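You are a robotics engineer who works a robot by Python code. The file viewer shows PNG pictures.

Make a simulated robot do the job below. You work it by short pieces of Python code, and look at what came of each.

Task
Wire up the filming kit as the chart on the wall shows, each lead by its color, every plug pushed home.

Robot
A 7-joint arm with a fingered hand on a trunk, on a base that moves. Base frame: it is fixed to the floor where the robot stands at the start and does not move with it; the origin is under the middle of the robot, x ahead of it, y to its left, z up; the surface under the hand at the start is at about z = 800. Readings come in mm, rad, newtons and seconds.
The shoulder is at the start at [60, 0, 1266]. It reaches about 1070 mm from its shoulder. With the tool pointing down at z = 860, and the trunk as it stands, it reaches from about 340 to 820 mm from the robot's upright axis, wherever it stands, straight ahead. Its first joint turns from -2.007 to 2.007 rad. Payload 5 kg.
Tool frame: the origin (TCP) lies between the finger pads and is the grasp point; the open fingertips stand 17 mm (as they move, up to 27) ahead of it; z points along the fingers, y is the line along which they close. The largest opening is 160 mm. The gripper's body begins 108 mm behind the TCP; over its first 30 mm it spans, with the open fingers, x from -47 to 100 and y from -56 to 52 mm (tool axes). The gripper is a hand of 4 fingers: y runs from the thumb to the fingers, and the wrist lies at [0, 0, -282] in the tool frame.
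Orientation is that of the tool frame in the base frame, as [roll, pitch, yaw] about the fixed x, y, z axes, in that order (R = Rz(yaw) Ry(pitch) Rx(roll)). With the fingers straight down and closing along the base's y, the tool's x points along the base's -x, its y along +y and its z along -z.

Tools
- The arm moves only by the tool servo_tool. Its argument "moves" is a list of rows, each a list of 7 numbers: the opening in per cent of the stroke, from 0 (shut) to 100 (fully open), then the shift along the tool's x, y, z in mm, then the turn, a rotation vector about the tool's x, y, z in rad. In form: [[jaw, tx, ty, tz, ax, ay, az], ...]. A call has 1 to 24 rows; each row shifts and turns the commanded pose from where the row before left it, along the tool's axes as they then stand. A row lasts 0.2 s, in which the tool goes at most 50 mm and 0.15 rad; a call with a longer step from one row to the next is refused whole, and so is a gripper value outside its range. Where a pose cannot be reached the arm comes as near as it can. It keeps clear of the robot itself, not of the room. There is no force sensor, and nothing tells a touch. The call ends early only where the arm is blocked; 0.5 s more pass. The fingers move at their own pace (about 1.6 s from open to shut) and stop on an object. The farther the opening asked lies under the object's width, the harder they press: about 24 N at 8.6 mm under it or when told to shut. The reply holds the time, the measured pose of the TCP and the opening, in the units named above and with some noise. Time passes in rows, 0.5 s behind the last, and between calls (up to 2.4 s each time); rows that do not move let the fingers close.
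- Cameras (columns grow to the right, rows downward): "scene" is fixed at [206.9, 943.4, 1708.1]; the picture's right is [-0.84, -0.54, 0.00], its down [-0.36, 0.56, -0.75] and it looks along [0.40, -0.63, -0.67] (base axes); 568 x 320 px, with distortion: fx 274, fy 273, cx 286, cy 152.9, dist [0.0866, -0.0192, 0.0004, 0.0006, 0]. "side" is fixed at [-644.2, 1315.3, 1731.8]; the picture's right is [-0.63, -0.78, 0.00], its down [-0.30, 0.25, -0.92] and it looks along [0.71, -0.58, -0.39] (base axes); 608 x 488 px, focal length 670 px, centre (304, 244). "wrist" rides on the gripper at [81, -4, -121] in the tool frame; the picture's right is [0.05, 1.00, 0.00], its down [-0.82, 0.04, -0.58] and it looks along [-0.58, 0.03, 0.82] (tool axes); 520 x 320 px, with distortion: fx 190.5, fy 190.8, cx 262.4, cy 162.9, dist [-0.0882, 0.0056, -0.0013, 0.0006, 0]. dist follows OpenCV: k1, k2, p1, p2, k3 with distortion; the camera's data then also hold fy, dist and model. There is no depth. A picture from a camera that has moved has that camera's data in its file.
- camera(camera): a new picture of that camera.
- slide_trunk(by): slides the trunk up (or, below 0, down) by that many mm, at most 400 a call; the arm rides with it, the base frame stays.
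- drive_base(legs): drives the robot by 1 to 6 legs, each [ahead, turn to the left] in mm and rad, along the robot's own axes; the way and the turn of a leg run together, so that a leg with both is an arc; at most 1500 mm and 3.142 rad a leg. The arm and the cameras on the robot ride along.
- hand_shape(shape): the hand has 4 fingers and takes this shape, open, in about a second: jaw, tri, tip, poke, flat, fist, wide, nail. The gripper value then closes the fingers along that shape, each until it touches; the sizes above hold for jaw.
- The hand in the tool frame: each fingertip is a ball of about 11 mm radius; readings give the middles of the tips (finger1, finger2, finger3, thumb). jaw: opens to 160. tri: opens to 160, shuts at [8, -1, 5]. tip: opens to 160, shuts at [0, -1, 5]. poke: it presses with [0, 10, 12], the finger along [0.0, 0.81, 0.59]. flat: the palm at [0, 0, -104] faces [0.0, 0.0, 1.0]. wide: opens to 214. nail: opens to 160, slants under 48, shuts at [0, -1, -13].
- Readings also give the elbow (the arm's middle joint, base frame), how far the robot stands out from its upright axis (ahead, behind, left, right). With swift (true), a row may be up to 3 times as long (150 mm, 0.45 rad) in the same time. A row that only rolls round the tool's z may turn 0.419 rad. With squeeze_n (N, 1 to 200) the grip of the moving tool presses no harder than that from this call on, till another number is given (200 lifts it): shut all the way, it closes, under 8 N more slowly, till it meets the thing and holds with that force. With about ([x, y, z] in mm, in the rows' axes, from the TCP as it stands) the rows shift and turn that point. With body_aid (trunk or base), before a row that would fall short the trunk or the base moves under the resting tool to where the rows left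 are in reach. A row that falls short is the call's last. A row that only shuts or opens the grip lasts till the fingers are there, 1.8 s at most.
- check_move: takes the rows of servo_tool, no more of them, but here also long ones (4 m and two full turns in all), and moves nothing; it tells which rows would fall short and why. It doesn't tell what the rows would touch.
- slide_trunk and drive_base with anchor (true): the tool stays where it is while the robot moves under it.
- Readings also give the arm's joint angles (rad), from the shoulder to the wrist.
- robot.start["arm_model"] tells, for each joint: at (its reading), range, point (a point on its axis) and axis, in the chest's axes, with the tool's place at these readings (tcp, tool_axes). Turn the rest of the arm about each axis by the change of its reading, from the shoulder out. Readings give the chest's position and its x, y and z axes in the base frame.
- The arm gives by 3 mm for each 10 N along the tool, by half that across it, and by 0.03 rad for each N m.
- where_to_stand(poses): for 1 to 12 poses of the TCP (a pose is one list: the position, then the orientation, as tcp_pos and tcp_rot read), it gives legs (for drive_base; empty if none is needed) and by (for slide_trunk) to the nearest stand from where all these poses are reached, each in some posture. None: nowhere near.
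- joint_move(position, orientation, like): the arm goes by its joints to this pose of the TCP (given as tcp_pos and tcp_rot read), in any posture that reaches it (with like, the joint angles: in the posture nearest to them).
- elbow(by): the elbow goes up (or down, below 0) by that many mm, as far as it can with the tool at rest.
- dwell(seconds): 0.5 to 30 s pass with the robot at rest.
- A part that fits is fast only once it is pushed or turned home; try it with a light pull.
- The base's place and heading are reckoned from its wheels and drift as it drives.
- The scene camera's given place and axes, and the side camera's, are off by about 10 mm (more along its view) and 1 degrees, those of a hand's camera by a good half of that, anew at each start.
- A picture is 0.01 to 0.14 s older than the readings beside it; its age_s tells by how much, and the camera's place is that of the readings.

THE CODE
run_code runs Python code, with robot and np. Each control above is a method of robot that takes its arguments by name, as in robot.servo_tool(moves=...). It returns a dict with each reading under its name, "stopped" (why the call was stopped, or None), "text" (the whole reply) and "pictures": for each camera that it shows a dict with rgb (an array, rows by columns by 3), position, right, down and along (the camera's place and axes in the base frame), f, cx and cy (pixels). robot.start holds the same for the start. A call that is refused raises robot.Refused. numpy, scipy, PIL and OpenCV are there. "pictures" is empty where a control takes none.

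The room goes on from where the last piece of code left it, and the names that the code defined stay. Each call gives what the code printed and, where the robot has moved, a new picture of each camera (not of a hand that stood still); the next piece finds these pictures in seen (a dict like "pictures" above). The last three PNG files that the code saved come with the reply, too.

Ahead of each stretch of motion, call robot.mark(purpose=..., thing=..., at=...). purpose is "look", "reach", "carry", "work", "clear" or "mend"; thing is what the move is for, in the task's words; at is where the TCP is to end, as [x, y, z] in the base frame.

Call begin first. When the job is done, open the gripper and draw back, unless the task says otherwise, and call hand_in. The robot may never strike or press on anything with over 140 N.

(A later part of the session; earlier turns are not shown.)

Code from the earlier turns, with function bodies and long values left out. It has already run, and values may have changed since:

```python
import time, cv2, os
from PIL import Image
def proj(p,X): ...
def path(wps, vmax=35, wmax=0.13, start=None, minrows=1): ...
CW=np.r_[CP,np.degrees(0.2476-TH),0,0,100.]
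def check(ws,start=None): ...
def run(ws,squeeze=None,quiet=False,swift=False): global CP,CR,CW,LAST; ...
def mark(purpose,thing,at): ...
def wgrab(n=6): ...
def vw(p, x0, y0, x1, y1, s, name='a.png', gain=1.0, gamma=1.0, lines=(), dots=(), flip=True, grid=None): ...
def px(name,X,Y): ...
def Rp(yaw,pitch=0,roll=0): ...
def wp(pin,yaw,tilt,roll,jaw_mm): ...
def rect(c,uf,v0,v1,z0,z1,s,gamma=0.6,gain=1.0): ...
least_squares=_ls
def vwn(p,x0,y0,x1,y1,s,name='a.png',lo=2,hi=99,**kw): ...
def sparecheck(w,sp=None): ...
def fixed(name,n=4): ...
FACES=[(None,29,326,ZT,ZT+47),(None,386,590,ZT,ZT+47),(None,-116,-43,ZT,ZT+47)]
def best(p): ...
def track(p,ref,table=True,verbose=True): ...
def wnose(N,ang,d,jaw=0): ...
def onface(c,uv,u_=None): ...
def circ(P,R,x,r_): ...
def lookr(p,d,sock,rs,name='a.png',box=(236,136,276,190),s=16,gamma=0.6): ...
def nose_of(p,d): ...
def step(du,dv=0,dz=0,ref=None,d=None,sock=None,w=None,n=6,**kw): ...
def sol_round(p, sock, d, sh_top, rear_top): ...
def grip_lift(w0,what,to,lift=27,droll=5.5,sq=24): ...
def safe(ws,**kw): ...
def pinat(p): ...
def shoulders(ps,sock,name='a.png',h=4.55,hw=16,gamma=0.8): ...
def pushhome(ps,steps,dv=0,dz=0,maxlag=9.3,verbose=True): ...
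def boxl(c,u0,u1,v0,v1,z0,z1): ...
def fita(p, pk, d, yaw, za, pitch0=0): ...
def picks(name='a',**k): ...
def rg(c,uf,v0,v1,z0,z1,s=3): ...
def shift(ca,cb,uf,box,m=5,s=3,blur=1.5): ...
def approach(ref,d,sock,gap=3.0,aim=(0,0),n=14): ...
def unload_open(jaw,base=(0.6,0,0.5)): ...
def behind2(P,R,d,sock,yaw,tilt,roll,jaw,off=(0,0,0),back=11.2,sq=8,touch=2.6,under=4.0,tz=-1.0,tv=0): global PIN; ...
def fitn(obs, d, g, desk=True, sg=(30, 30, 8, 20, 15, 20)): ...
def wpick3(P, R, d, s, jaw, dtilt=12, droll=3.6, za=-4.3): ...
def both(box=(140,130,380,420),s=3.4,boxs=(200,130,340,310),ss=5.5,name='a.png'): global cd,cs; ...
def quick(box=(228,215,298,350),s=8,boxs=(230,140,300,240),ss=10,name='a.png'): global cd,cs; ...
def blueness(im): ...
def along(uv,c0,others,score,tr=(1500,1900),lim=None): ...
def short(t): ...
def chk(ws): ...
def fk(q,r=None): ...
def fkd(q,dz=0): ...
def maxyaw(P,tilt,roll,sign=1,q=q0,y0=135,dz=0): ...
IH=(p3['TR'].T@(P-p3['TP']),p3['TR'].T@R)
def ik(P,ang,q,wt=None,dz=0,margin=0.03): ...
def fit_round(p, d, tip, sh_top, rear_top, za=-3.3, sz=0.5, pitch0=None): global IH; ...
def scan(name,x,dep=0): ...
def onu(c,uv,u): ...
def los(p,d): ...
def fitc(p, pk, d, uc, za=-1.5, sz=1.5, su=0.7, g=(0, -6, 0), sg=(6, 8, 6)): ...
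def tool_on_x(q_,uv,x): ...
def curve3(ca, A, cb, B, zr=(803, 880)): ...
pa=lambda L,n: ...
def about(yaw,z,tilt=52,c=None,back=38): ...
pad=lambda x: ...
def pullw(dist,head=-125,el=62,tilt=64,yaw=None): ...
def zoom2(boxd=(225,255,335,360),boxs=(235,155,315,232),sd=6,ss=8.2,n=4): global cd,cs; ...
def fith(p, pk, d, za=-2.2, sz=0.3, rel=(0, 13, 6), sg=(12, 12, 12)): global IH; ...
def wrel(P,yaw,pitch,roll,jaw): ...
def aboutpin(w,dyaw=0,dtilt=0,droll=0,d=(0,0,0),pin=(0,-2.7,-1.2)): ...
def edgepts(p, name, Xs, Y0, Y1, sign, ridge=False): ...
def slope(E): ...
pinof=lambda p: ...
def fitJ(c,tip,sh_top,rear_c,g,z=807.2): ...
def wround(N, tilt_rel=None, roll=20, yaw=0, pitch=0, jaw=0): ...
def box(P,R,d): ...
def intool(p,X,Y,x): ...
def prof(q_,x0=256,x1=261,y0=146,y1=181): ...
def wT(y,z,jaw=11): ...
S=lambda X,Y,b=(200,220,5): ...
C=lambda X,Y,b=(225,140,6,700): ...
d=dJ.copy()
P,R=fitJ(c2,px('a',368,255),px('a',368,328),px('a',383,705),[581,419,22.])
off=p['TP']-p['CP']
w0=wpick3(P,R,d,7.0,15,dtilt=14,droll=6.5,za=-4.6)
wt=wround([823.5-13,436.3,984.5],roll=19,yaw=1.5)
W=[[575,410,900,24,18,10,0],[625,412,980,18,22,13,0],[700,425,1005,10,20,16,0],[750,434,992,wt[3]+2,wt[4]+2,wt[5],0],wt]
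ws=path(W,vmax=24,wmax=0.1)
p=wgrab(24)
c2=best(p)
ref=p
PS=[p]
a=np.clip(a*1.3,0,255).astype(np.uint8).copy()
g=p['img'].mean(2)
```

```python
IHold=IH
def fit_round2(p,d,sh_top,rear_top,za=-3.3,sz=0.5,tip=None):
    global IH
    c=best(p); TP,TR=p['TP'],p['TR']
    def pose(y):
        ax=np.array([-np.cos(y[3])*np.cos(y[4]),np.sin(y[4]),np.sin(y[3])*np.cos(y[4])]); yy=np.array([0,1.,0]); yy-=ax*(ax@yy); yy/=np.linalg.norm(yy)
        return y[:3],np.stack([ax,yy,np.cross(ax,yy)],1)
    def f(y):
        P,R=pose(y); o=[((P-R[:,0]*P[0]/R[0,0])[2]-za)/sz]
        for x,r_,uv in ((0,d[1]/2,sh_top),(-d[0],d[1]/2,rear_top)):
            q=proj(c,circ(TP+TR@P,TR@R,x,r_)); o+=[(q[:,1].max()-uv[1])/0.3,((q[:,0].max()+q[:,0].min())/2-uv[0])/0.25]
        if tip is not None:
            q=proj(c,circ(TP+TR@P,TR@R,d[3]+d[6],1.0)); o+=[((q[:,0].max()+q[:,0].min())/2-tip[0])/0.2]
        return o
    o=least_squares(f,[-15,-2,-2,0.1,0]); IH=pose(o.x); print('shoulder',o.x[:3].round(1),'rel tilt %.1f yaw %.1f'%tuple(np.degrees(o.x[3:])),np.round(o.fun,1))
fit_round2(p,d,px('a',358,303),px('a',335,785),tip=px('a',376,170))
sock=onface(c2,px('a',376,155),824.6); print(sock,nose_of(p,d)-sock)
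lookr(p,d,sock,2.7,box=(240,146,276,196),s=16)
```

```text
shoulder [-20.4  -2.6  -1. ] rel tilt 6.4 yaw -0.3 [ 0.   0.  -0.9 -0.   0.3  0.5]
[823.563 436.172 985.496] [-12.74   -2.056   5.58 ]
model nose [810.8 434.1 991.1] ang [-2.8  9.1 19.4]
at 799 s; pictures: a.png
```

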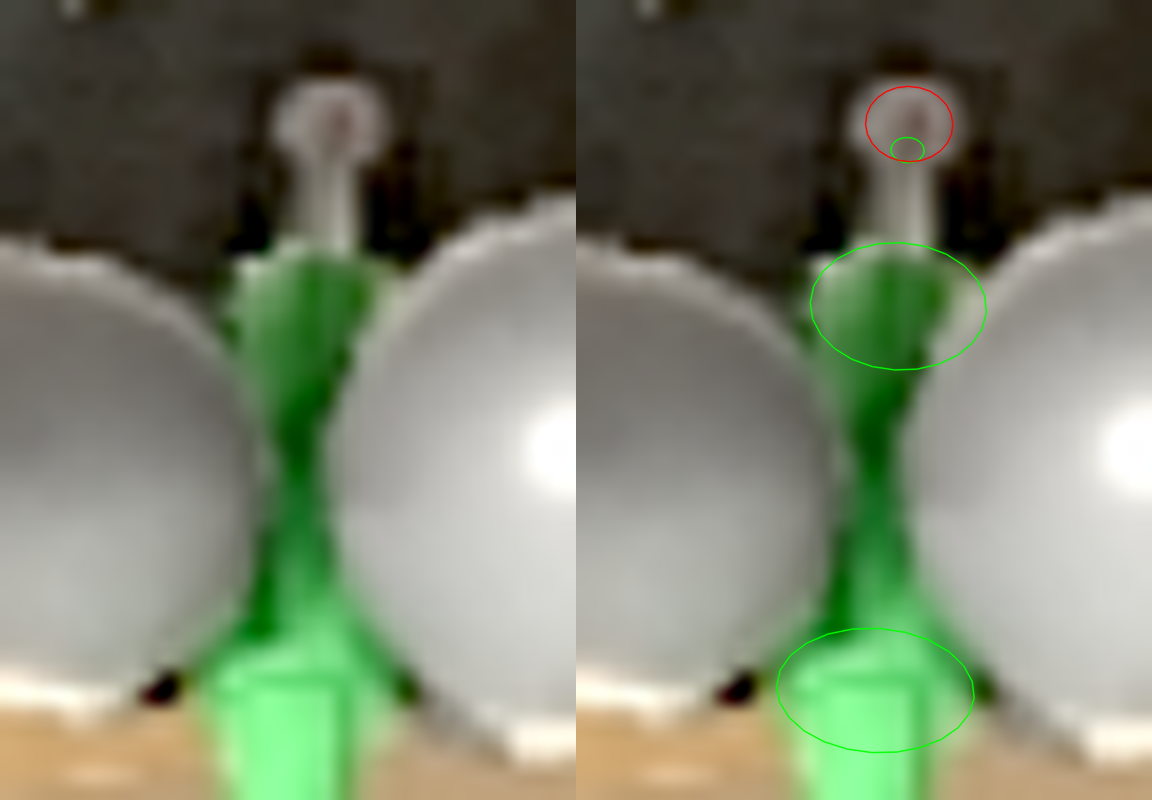

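```python
for i,F in enumerate(FACES):
    if F[1]==401: FACES[i]=(824.6,)+tuple(F[1:])
lag0=p['TP']-p['CP']
w=wround(sock+[-7,-0.2,-0.3]-lag0,roll=22,yaw=2,pitch=2); print(w.round(1),CW.round(1),sparecheck(w))
mark('work','green plug',w+[10,0,0,0,0,0,0])
run([CW+(w-CW)*0.15],squeeze=16,quiet=True)
p=step(0,ref=ref,d=d,sock=sock,w=path([w],vmax=5,wmax=0.06),n=24)
lookr(p,d,sock,2.7,box=(240,146,276,196),s=16); g=p['img'].mean(2); print(g[176:194,249:262][::-1,::-1].round().astype(int))
```

```text
[782.9 438.3 980.8   3.2   8.7  22.    0. ] [778.1 439.1 982.4   0.9  16.3  19.    0. ] [array([ 807.1,  533.2, 1023.2]), array([ 747.4,  534.2, 1013.9])]
lag [-0.95 -0.15  1.41] rot [-0.02 -0.17 -0.02] nose-sock [-8.44 -0.35  0.08] w 0.7 [-0.2, 10.1, -10.7] [-0.5, -15.5, -14.1]
model nose [815.1 435.8 985.6] ang [ 2.   2.2 22. ]
[[20 19 18 22 35 48 49 51 50 40 27 20 21]
 [19 20 18 32 43 43 33 40 45 53 44 21 20]
 [18 18 16 32 45 46 41 39 38 46 40 16 16]
 [18 17 14 20 34 48 48 47 47 40 28 16 16]
 [18 17 16 17 24 30 33 34 31 26 19 17 17]
 [18 17 17 18 18 18 20 22 19 17 17 17 17]
 [17 17 18 20 19 16 16 17 20 19 18 17 17]
 [15 15 17 20 15  9 10 13 19 20 17 14 14]
 [17 16 17 19 16 10 15 18 19 19 17 15 15]
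 [18 15 17 19 15 13 23 24 17 16 16 15 14]
 [17 13 16 16 13 14 29 30 18 14 14 15 14]
 [16 13 14 14 12 14 33 36 24 15 13 13 13]
 [16 12 12 20 19 18 33 40 32 20 12 11 13]
 [14 13 13 44 54 38 35 43 40 25 14 18 28]
 [23 57 38 40 43 41 40 42 43 43 37 34 74]
 [20 51 41 36 38 41 41 39 38 45 50 54 86]
 [27 42 38 33 34 39 39 37 35 48 63 73 85]
 [38 39 36 30 32 39 38 37 37 56 77 84 82]]
at 801 s; pictures: scene, wrist, side, a.png
```

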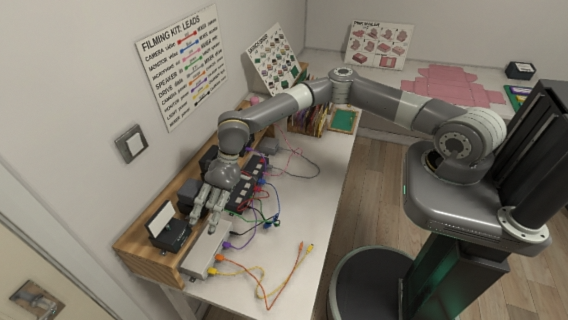

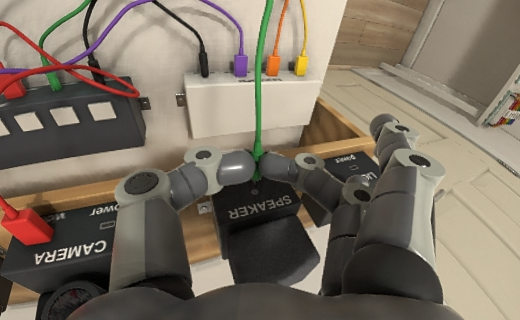

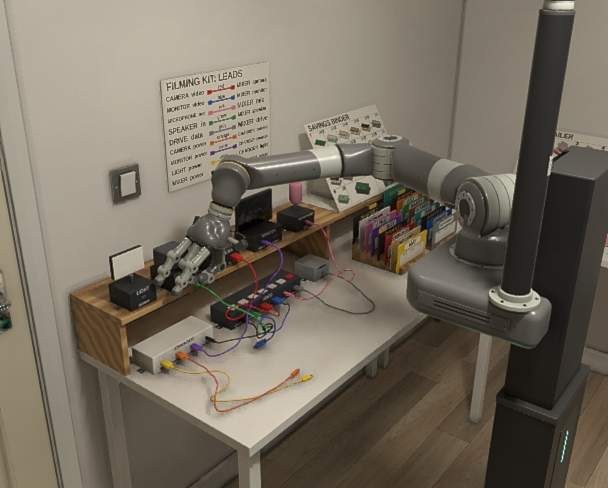

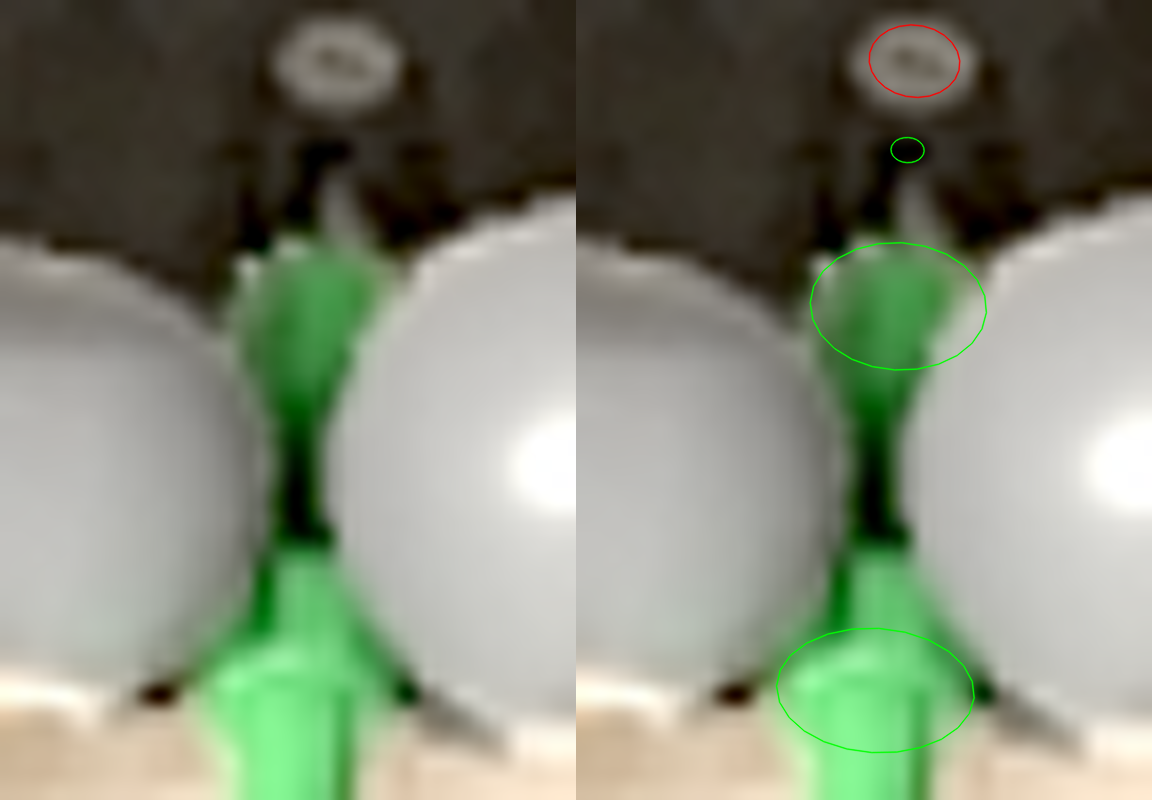

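```python
p=step(0,ref=ref,d=d,sock=sock,w=[CW+[3.5,0.15,-0.1,0,0,0,0],CW+[6.6,0.3,-0.15,0,0,0,0]],n=24)
lookr(p,d,sock,2.7,box=(240,146,276,196),s=16); g=p['img'].mean(2); print(g[176:194,249:262][::-1,::-1].round().astype(int)); print(p['tcp']-p['CP'],p['tips'])
```

```text
lag [ 0.01 -0.2   1.06] rot [-0.01 -0.16 -0.06] nose-sock [-0.88 -0.12 -0.43] w 0.7 [-0.2, 10.1, -10.7] [-0.5, -15.5, -14.1]
model nose [822.7 436.  985.1] ang [ 1.9  2.2 22. ]
[[15 15 14 14 13 13 14 14 15 16 15 17 16]
 [15 15 14 15 14 14 14 14 16 16 15 15 15]
 [16 15 14 15 13 12 12 13 15 16 16 16 16]
 [15 15 13 13 14 13 14 14 15 14 15 15 16]
 [15 14 12 23 30 31 30 34 32 21 13 14 14]
 [15 14 14 32 40 34 29 39 46 30 14 13 14]
 [15 13 13 34 36 19 13 24 48 37 18 13 13]
 [13 12 13 33 31  9  1 11 43 35 16 11 12]
 [13 12 12 19 16  5  2  6 39 32 14 11 12]
 [13 11 14 16 12  5  6  7 20 17 11 10 11]
 [14 11 13 15 11  6  9 10 13 12 12 12 11]
 [13 11 13 14 10  5 10 12 14 14 13 11 11]
 [10  9 12 18 15  8  9 14 14 14 12  9  7]
 [ 9  8  8 34 40 24 13 17 12 11 11  5  9]
 [16 41 28 31 35 35 32 32 33 38 29 16 50]
 [16 46 33 28 31 36 34 33 33 43 46 43 74]
 [20 38 31 25 28 34 33 31 31 46 62 68 81]
 [28 30 27 22 26 34 32 31 33 53 73 80 79]]
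[ 0.316 -0.333  2.073] [[ 30.1  94.6   4.3]
 [ -0.2  10.1 -10.7]
 [-30.7  95.6   3.9]
 [ -0.5 -15.5 -14.1]]
at 802 s; pictures: scene, wrist, side, a.png
```

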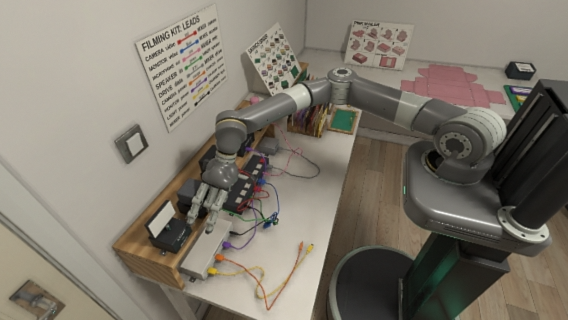

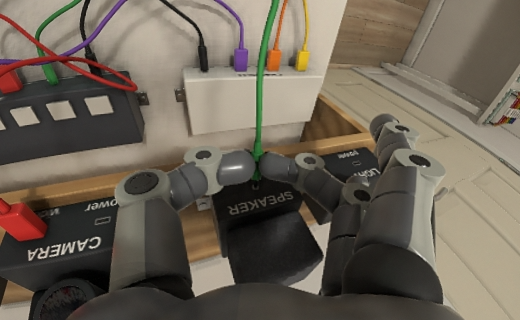

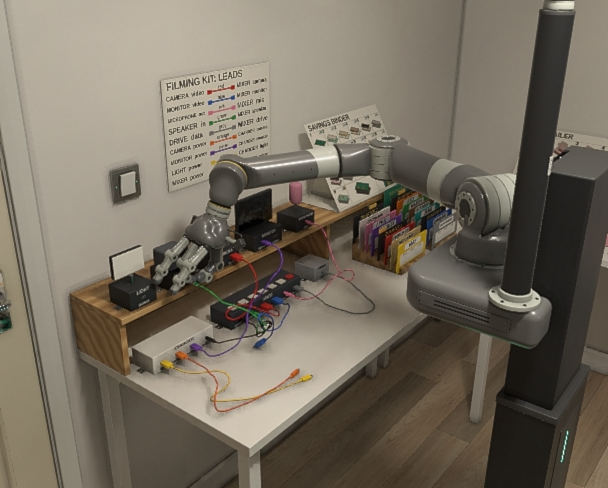

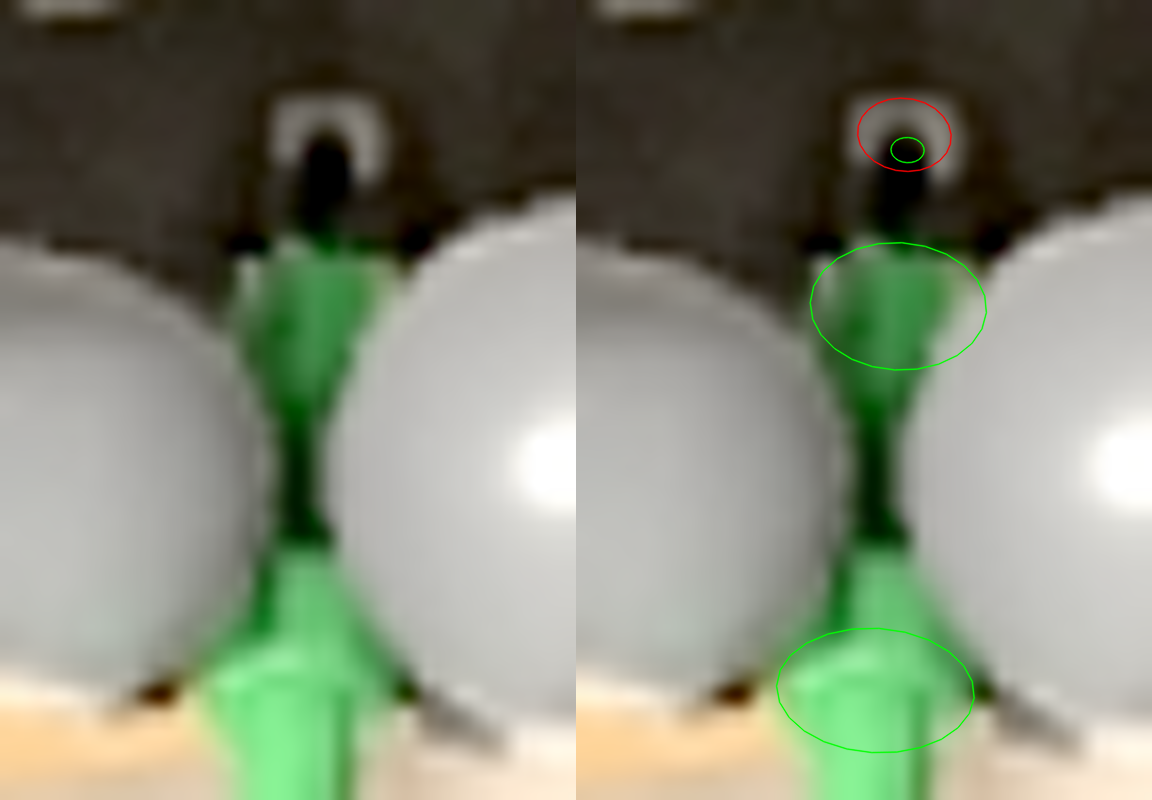

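```python
p=step(0,ref=ref,d=d,sock=sock,w=[CW+[1.2,0.1,0.3,0,0,0,0],CW+[3.2,0.15,0.35,0,0,0,0]],n=16)
lookr(p,d,sock,2.7,box=(240,146,276,196),s=16); print(p['tcp']-p['CP'],p['tips'][2])
```

```text
lag [-0.57 -0.44  1.28] rot [ 0.02 -0.15 -0.01] nose-sock [ 1.74 -0.19  0.13] w 0.7 [-0.2, 10.1, -10.7] [-0.5, -15.5, -14.1]
model nose [825.3 436.  985.6] ang [ 2.   2.2 22. ]
[ 0.004 -2.186  1.223] [-30.7  95.6   3.9]
at 803 s; pictures: scene, wrist, side, a.png
```

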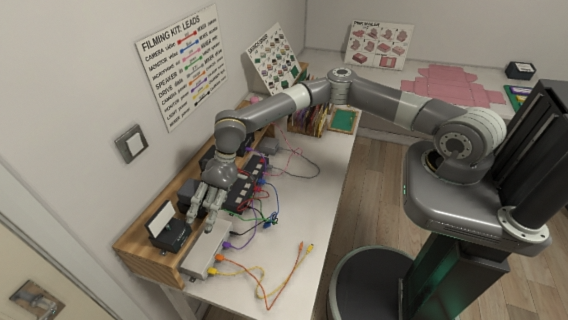

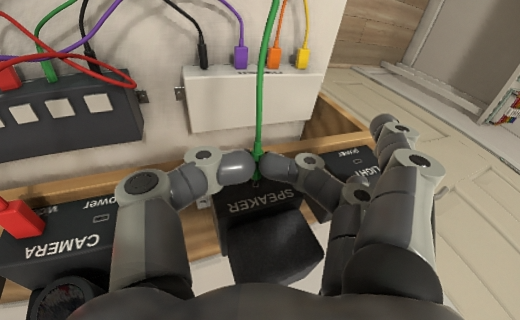

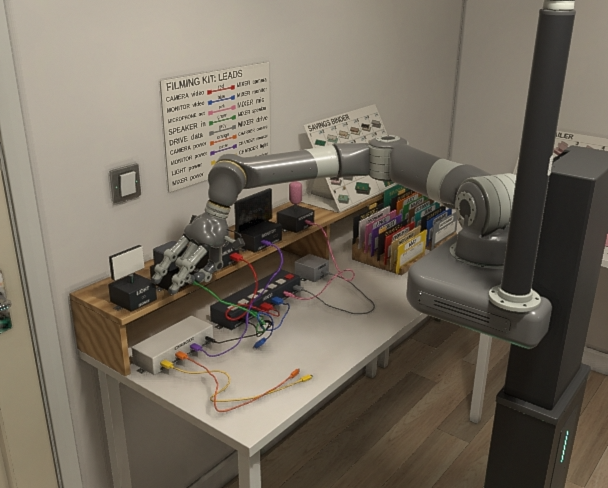

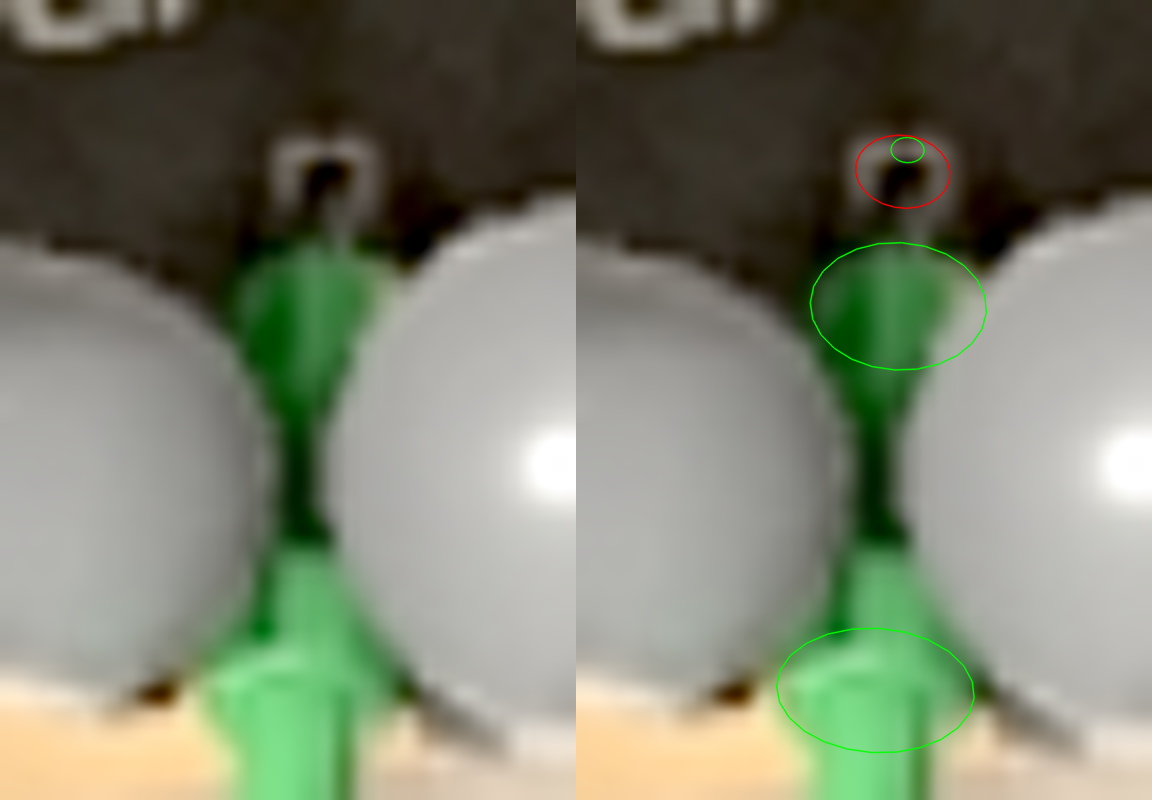

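```python
import inspect
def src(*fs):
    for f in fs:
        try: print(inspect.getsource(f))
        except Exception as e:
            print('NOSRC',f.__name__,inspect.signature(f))
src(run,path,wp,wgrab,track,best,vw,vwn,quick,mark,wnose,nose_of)
```

```text
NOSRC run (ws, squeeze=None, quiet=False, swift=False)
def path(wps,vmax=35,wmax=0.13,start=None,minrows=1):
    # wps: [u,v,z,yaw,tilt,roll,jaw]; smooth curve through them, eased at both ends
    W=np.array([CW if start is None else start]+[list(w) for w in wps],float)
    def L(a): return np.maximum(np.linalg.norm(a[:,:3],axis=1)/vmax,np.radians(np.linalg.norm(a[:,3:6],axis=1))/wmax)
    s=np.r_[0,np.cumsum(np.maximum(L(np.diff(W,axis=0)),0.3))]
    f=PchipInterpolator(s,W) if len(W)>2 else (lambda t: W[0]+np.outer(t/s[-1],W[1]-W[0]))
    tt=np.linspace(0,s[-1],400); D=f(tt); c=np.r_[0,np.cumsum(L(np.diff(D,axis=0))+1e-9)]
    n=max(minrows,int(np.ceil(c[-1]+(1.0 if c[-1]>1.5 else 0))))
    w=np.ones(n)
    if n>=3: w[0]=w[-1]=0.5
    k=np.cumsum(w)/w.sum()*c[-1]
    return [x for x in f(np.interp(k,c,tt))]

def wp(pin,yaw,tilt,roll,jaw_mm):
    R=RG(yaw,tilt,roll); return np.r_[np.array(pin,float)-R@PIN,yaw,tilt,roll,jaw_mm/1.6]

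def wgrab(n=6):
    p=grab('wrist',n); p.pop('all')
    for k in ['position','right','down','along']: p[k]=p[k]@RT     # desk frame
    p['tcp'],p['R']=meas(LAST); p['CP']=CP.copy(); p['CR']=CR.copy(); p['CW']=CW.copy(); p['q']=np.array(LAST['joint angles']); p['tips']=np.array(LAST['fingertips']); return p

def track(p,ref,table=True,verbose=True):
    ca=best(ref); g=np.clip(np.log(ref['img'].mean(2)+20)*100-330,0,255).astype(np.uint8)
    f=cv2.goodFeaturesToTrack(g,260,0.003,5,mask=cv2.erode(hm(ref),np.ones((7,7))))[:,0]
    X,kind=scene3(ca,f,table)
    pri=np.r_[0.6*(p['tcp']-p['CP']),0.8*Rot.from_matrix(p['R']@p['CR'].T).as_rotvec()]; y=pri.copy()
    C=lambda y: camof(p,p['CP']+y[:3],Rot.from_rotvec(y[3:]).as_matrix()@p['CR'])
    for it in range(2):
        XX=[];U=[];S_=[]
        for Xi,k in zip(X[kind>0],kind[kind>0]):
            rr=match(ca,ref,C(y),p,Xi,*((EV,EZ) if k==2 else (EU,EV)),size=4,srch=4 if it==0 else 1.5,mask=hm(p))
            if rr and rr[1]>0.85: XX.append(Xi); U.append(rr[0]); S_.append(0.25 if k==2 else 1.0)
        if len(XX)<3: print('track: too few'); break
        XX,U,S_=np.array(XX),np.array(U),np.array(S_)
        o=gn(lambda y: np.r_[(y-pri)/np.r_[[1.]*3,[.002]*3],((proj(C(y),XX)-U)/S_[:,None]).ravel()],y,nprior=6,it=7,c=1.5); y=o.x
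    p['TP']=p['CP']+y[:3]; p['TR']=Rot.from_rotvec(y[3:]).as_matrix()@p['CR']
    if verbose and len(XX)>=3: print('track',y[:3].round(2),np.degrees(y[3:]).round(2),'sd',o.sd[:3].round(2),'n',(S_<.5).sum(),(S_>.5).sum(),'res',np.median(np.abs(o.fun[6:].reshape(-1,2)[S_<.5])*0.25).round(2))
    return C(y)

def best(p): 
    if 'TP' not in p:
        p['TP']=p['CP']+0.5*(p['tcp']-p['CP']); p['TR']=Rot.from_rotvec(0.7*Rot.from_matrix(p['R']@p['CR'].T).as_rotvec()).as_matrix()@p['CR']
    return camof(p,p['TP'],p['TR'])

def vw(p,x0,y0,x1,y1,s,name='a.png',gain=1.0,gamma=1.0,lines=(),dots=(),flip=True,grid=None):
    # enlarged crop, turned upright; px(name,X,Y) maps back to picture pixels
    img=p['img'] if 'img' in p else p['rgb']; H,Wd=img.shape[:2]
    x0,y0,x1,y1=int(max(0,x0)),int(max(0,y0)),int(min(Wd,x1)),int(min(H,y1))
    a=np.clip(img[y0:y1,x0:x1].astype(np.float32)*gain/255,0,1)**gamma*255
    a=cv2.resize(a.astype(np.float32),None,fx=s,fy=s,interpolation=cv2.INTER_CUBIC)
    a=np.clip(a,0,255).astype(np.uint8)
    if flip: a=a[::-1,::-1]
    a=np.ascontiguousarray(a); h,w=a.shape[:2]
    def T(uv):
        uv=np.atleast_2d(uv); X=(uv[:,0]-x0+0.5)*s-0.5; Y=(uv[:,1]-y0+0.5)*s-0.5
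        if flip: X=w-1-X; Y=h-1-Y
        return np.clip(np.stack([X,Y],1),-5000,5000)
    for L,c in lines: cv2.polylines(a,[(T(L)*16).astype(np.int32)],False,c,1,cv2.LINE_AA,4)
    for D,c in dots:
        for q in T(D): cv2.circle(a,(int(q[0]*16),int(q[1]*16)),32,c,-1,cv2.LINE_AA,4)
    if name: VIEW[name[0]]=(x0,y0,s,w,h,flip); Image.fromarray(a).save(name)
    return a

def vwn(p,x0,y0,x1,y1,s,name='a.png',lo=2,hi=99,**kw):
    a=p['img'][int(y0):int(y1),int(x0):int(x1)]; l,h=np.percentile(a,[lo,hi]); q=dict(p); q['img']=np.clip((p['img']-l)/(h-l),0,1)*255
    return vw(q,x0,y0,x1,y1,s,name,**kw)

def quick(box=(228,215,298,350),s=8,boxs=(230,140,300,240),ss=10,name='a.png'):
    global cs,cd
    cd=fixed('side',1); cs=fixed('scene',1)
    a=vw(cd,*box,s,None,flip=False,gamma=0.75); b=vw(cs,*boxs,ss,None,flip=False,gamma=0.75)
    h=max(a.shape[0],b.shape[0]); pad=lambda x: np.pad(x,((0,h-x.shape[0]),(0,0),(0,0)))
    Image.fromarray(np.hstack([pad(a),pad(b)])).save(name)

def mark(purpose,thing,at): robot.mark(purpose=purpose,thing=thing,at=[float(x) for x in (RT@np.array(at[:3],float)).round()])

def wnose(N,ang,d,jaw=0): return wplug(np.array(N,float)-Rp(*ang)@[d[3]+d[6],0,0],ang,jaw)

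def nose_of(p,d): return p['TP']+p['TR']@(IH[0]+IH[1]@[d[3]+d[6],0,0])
at 803 s; pictures: none, as the robot has not moved
```

```python
mark('work','green plug',CW[:3]+[4,0,0])
p=step(3.0,0.05,0.0,ref=ref,d=d,sock=sock)
c=best(p); uv=proj(c,np.array([sock]))[0]; print(uv)
vwn(p,uv[0]-35,uv[1]-45,uv[0]+35,uv[1]+20,12,'a.png')
```

```text
lag [-2.27 -0.29  0.98] rot [ 0.01 -0.23 -0.11] nose-sock [ 3.04 -0.04 -0.12] w 0.2 [-0.2, 10.1, -10.7] [-0.4, -14.3, -13.1]
255.14326278066454
Traceback (most recent call last):
  File "code618", line 4, in <module>
    vwn(p,uv[0]-35,uv[1]-45,uv[0]+35,uv[1]+20,12,'a.png')
          ~~^^^
IndexError: invalid index to scalar variable.
at 803 s; pictures: scene, wrist, side
```

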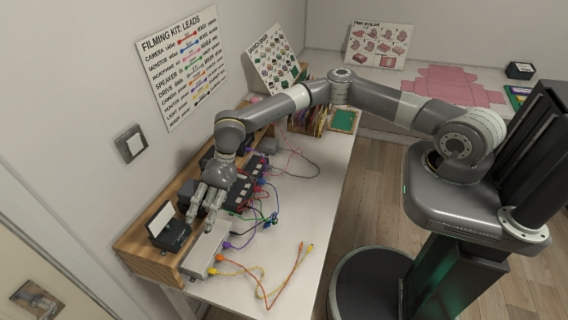

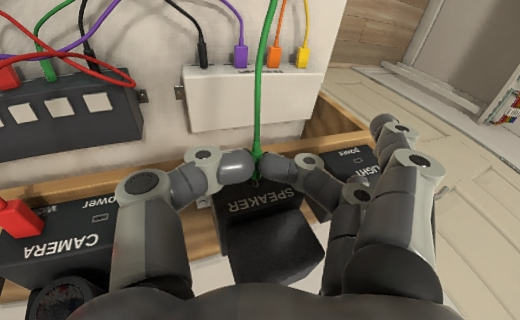

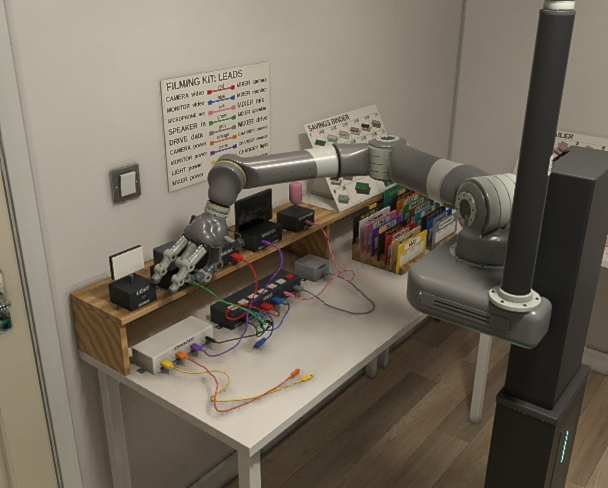

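```python
p=step(1.8,0.0,0.0,ref=ref,d=d,sock=sock)
c=best(p); uv=proj(c,np.array(sock)); print(uv)
vwn(p,uv[0]-35,uv[1]-45,uv[0]+35,uv[1]+20,12,'a.png');
```

```text
lag [-3.17 -0.33  0.97] rot [ 0.07 -0.15  0.01] nose-sock [ 3.94 -0.02 -0.18] w 0.1 [0.0, 10.5, -12.4] [-0.4, -14.3, -13.1]
[255.235 183.467]
at 804 s; pictures: scene, wrist, side, a.png
```

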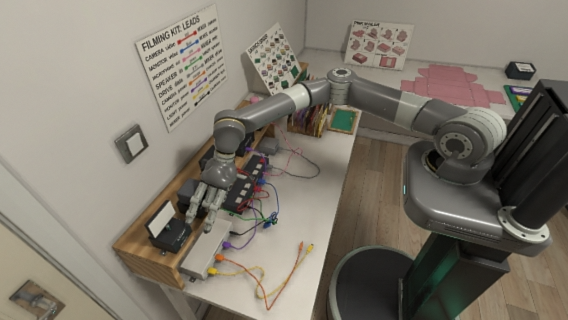

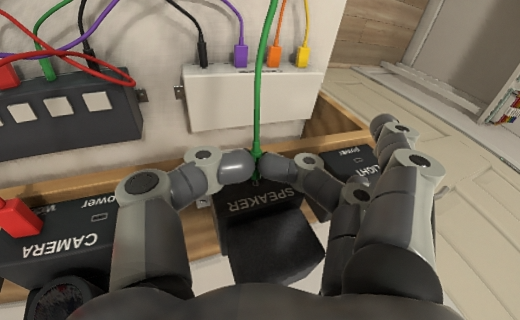

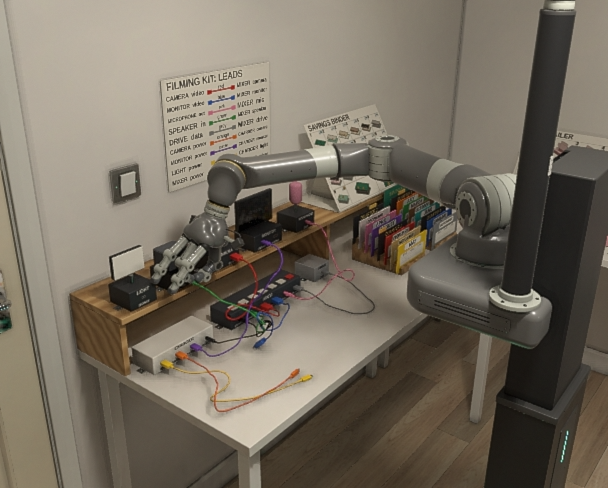

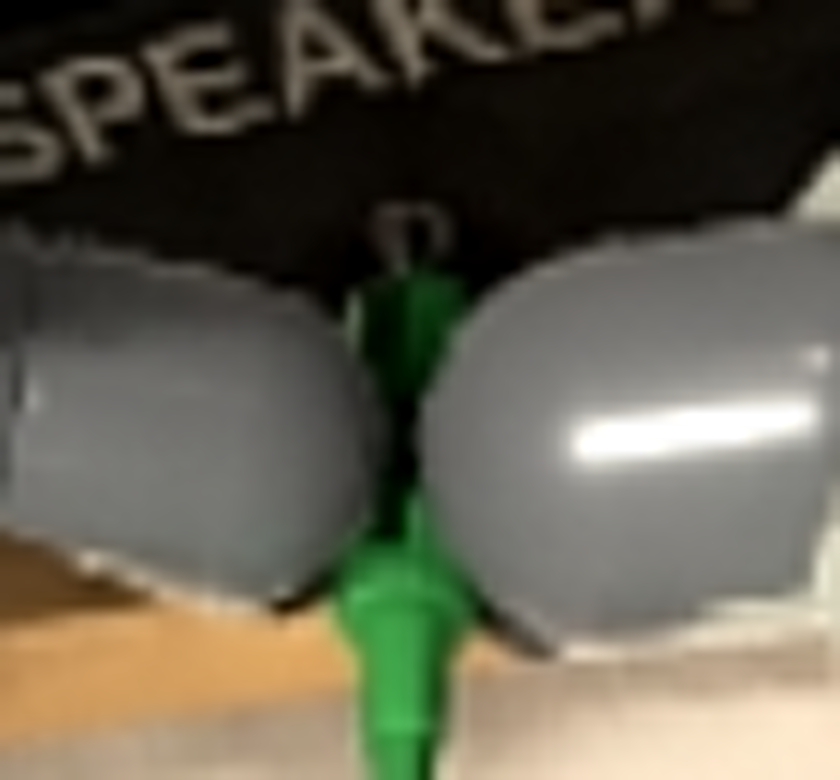

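```python
p=unload_open(16,base=(-0.3,-0.25,1.1))
c=best(p); uv=proj(c,np.array(sock)); print(uv)
vwn(p,uv[0]-35,uv[1]-55,uv[0]+35,uv[1]+15,13,'a.png',gamma=0.7);
```

```text
track [-0.02 -0.17  0.95] [ 0.01 -0.2  -0.07] sd [0.06 0.06 0.05] n 55 1 res 0.09
[255.257 183.383]
at 806 s; pictures: scene, wrist, side, a.png
```

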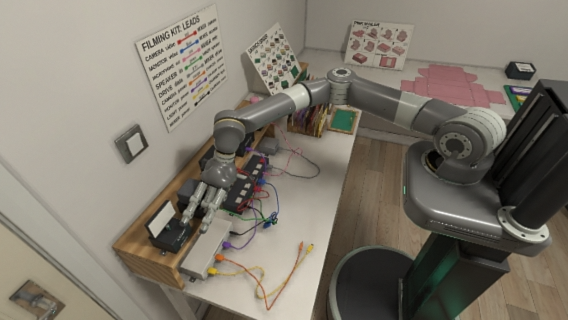

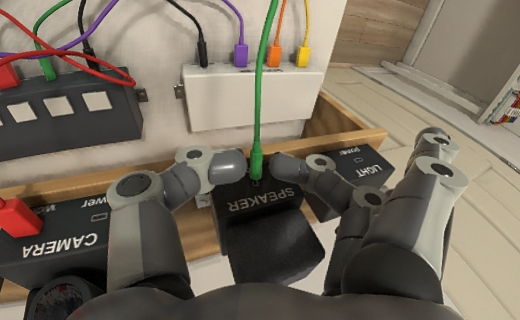

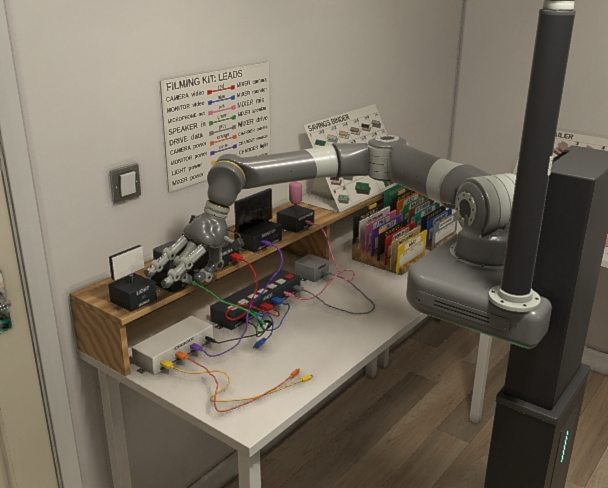

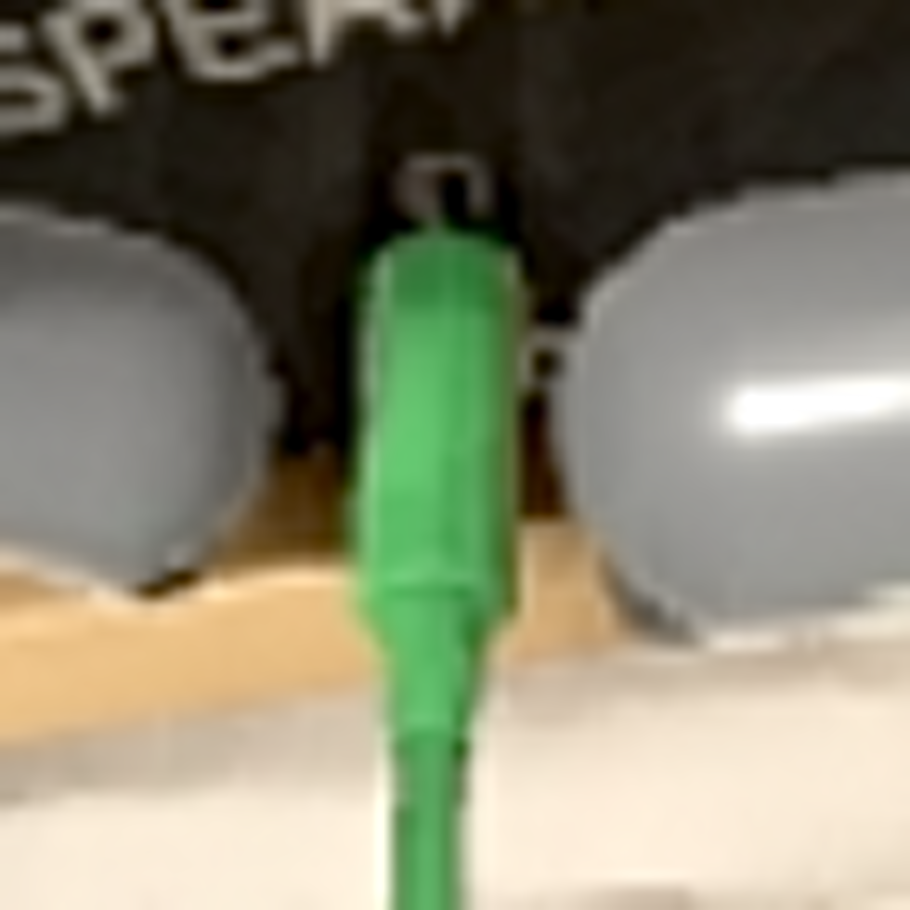

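```python
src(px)
sh=px('a',440,228); rt=px('a',436,583); print(sh,rt)
y,res=sol_round(p,sock,d,sh,rt); print(y,res)
```

```text
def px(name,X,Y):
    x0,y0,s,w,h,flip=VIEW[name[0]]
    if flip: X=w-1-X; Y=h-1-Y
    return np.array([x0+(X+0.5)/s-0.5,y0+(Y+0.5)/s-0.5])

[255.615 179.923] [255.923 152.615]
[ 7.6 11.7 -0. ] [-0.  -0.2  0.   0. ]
at 806 s; pictures: none, as the robot has not moved
```

```python
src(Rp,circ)
c=best(p)
def ov(gap,pitch,yaw,col):
    R=Rp(yaw,pitch); P=np.array(sock)-R[:,0]*gap
    return [(proj(c,circ(P,R,x,r_)),col) for x,r_ in ((0,4.8),(-d[0],4.8))]
vwn(p,uv[0]-25,uv[1]-50,uv[0]+25,uv[1]+12,15,'a.png',gamma=0.7,lines=ov(7.6,11.7,0,(255,0,0))+ov(9,0,0,(0,0,255)));
print(nose_of(PS[-2],d)-sock)
cd=fixed('side',6); cs=fixed('scene',6)
q=proj(cd,np.array(sock)); print(q)
vw(cd,q[0]-30,q[1]-25,q[0]+40,q[1]+30,12,'b.png',flip=False,gamma=0.7);
```

```text
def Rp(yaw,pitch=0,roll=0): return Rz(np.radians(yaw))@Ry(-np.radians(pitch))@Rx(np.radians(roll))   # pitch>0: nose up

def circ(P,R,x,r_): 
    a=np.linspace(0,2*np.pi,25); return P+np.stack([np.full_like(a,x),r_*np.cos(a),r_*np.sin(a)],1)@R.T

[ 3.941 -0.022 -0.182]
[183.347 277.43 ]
at 806 s; pictures: a.png, b.png
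```

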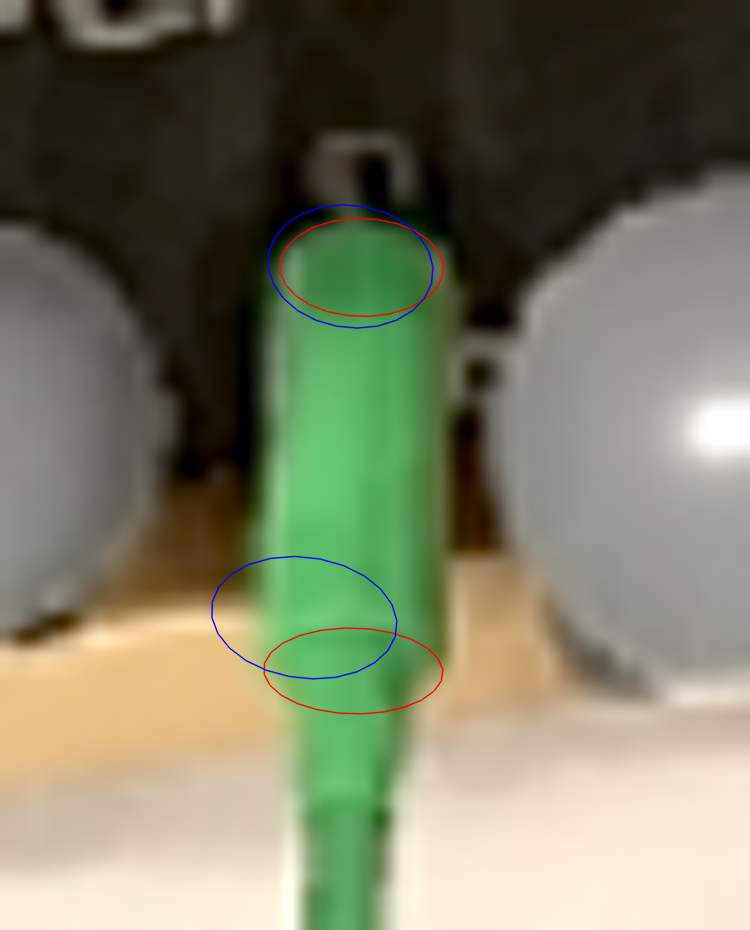

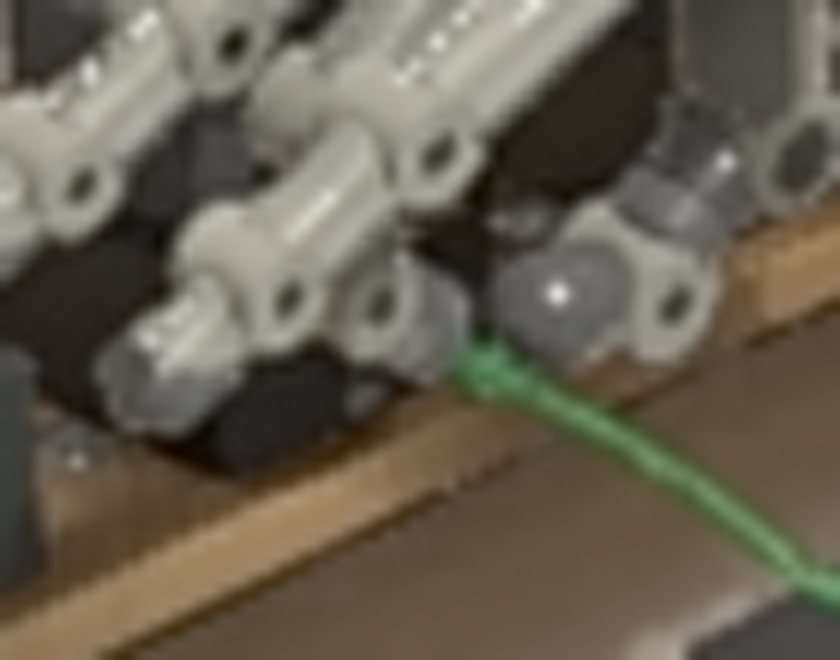

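```python
R=Rp(0,11.7); P=np.array(sock)-R[:,0]*7.6
free=np.array([-0.1,-0.2,1.0])
mark('work','green plug',[787,436,985])
p=behind2(P,R,d,sock,3,11,22,16,off=free,under=3.5,touch=2.0,tz=-1.5,sq=8)
c=best(p); uv=proj(c,np.array(sock)); print(uv)
vwn(p,uv[0]-35,uv[1]-55,uv[0]+35,uv[1]+15,12,'a.png',gamma=0.7);
```

```text
track [-1.69  0.26 -0.46] [-0.09  0.05  0.08] sd [0.07 0.06 0.05] n 60 7 res 0.08
pin [779.1  436.63 982.55] lag [-1.7  0.3 -0.5] [[ 29.7  98.8   3. ]
 [ -0.1   9.  -10.9]
 [-30.  102.6   1.6]
 [  0.8 -15.6 -14.1]]
[252.794 194.272]
at 809 s; pictures: scene, wrist, side, a.png
```

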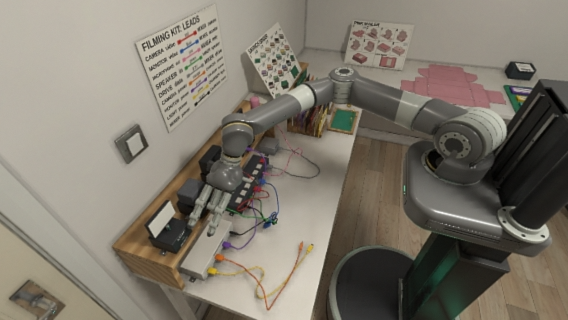

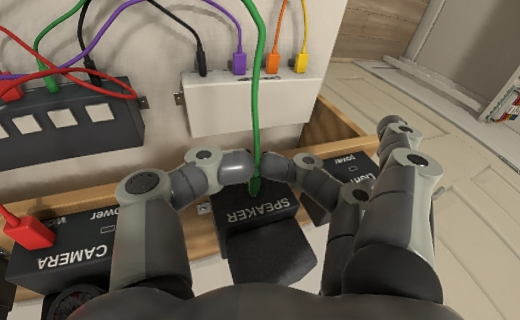

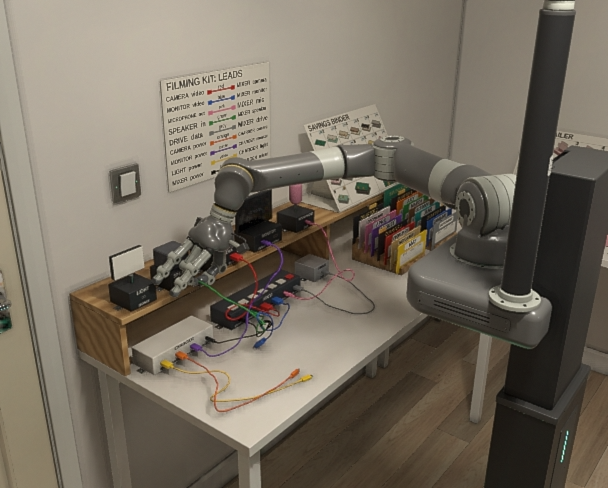

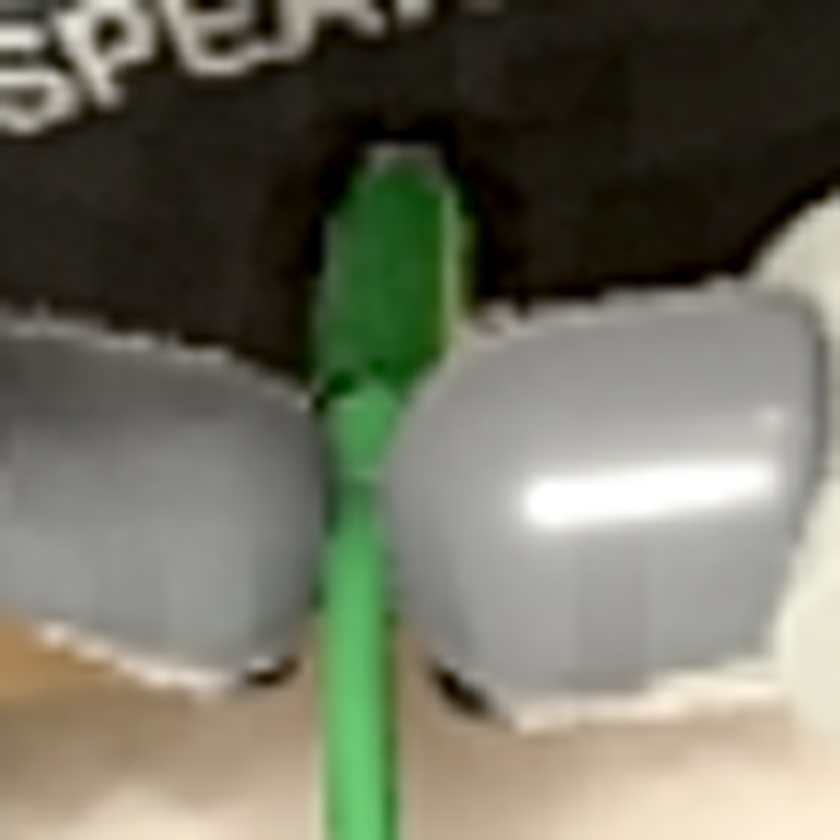

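```python
ps=[p]
pushhome(ps,[3.5,3.5,3,2.5],dz=0.5,maxlag=6.5)
shoulders(ps,sock,h=4.8)
```

```text
pin [780.3  436.49 984.14] lag [-4.   0.1  0.6] raw [-3.8  0.9  1.8] rot [-0.07  0.09  0.07]
pin [781.52 436.52 984.57] lag [-6.3  0.1  1.1] raw [-6.8 -0.2  2.1] rot [-0.05  0.07  0.05]
pin [783.18 436.84 984.18] lag [-7.6  0.5  0.7] raw [-6.3  0.3  2.2] rot [-0.04  0.09  0.01]
at 811 s; pictures: scene, wrist, side, a.png
```

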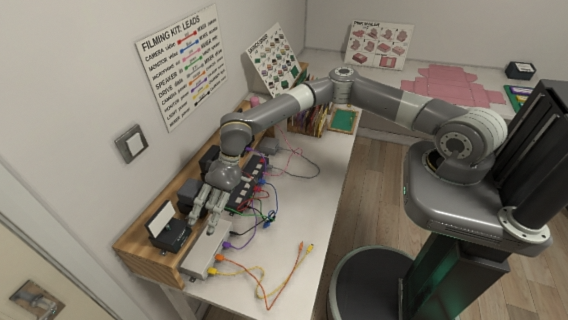

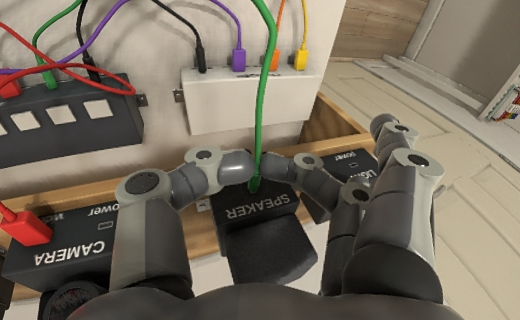

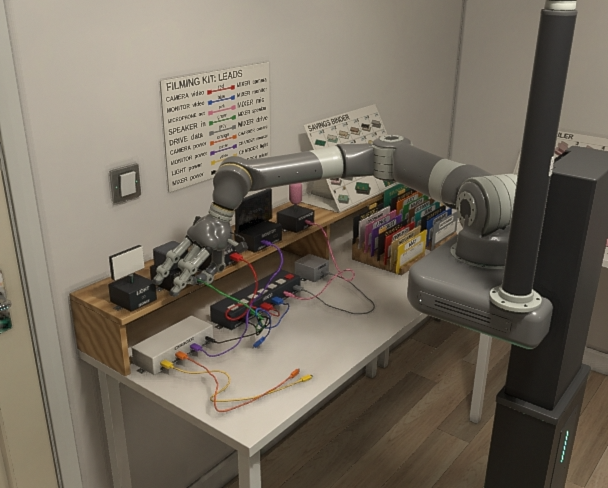

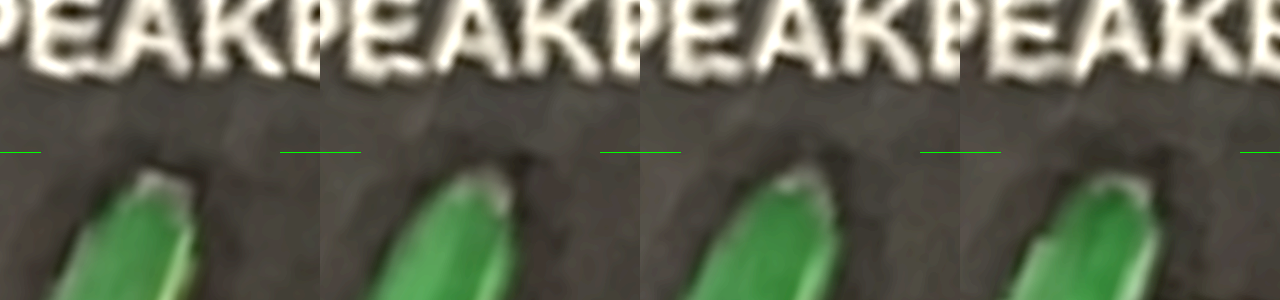

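```python
out=[]
for q_ in ps:
    c=best(q_); uv=proj(c,np.array(sock))
    out.append(vwn(q_,uv[0]-18,uv[1]-50,uv[0]+18,uv[1]+10,10,None,gamma=0.7,lines=ov(7.6,0,0,(255,0,0))[:0]))
h=min(o.shape[0] for o in out)
Image.fromarray(np.hstack([o[:h] for o in out])).save('a.png')
p=wgrab(14); track(p,ref); c=best(p); uv=proj(c,np.array(sock))
vwn(p,uv[0]-22,uv[1]-40,uv[0]+22,uv[1]+10,18,'b.png',gamma=0.6);
cd=fixed('side',6); 
q=proj(cd,np.array(sock)); print(q)
vw(cd,q[0]-30,q[1]-25,q[0]+40,q[1]+30,12,'c.png',flip=False,gamma=0.7); print(p['tips'])
```

```text
track [-7.6   0.47  0.68] [-0.04  0.09  0.  ] sd [0.08 0.07 0.08] n 45 5 res 0.08
[183.347 277.43 ]
[[ 30.   94.7   4.6]
 [ -0.1   9.  -10.9]
 [-29.7  94.2   4.2]
 [  0.8 -15.6 -14.1]]
at 811 s; pictures: a.png, b.png, c.png
```

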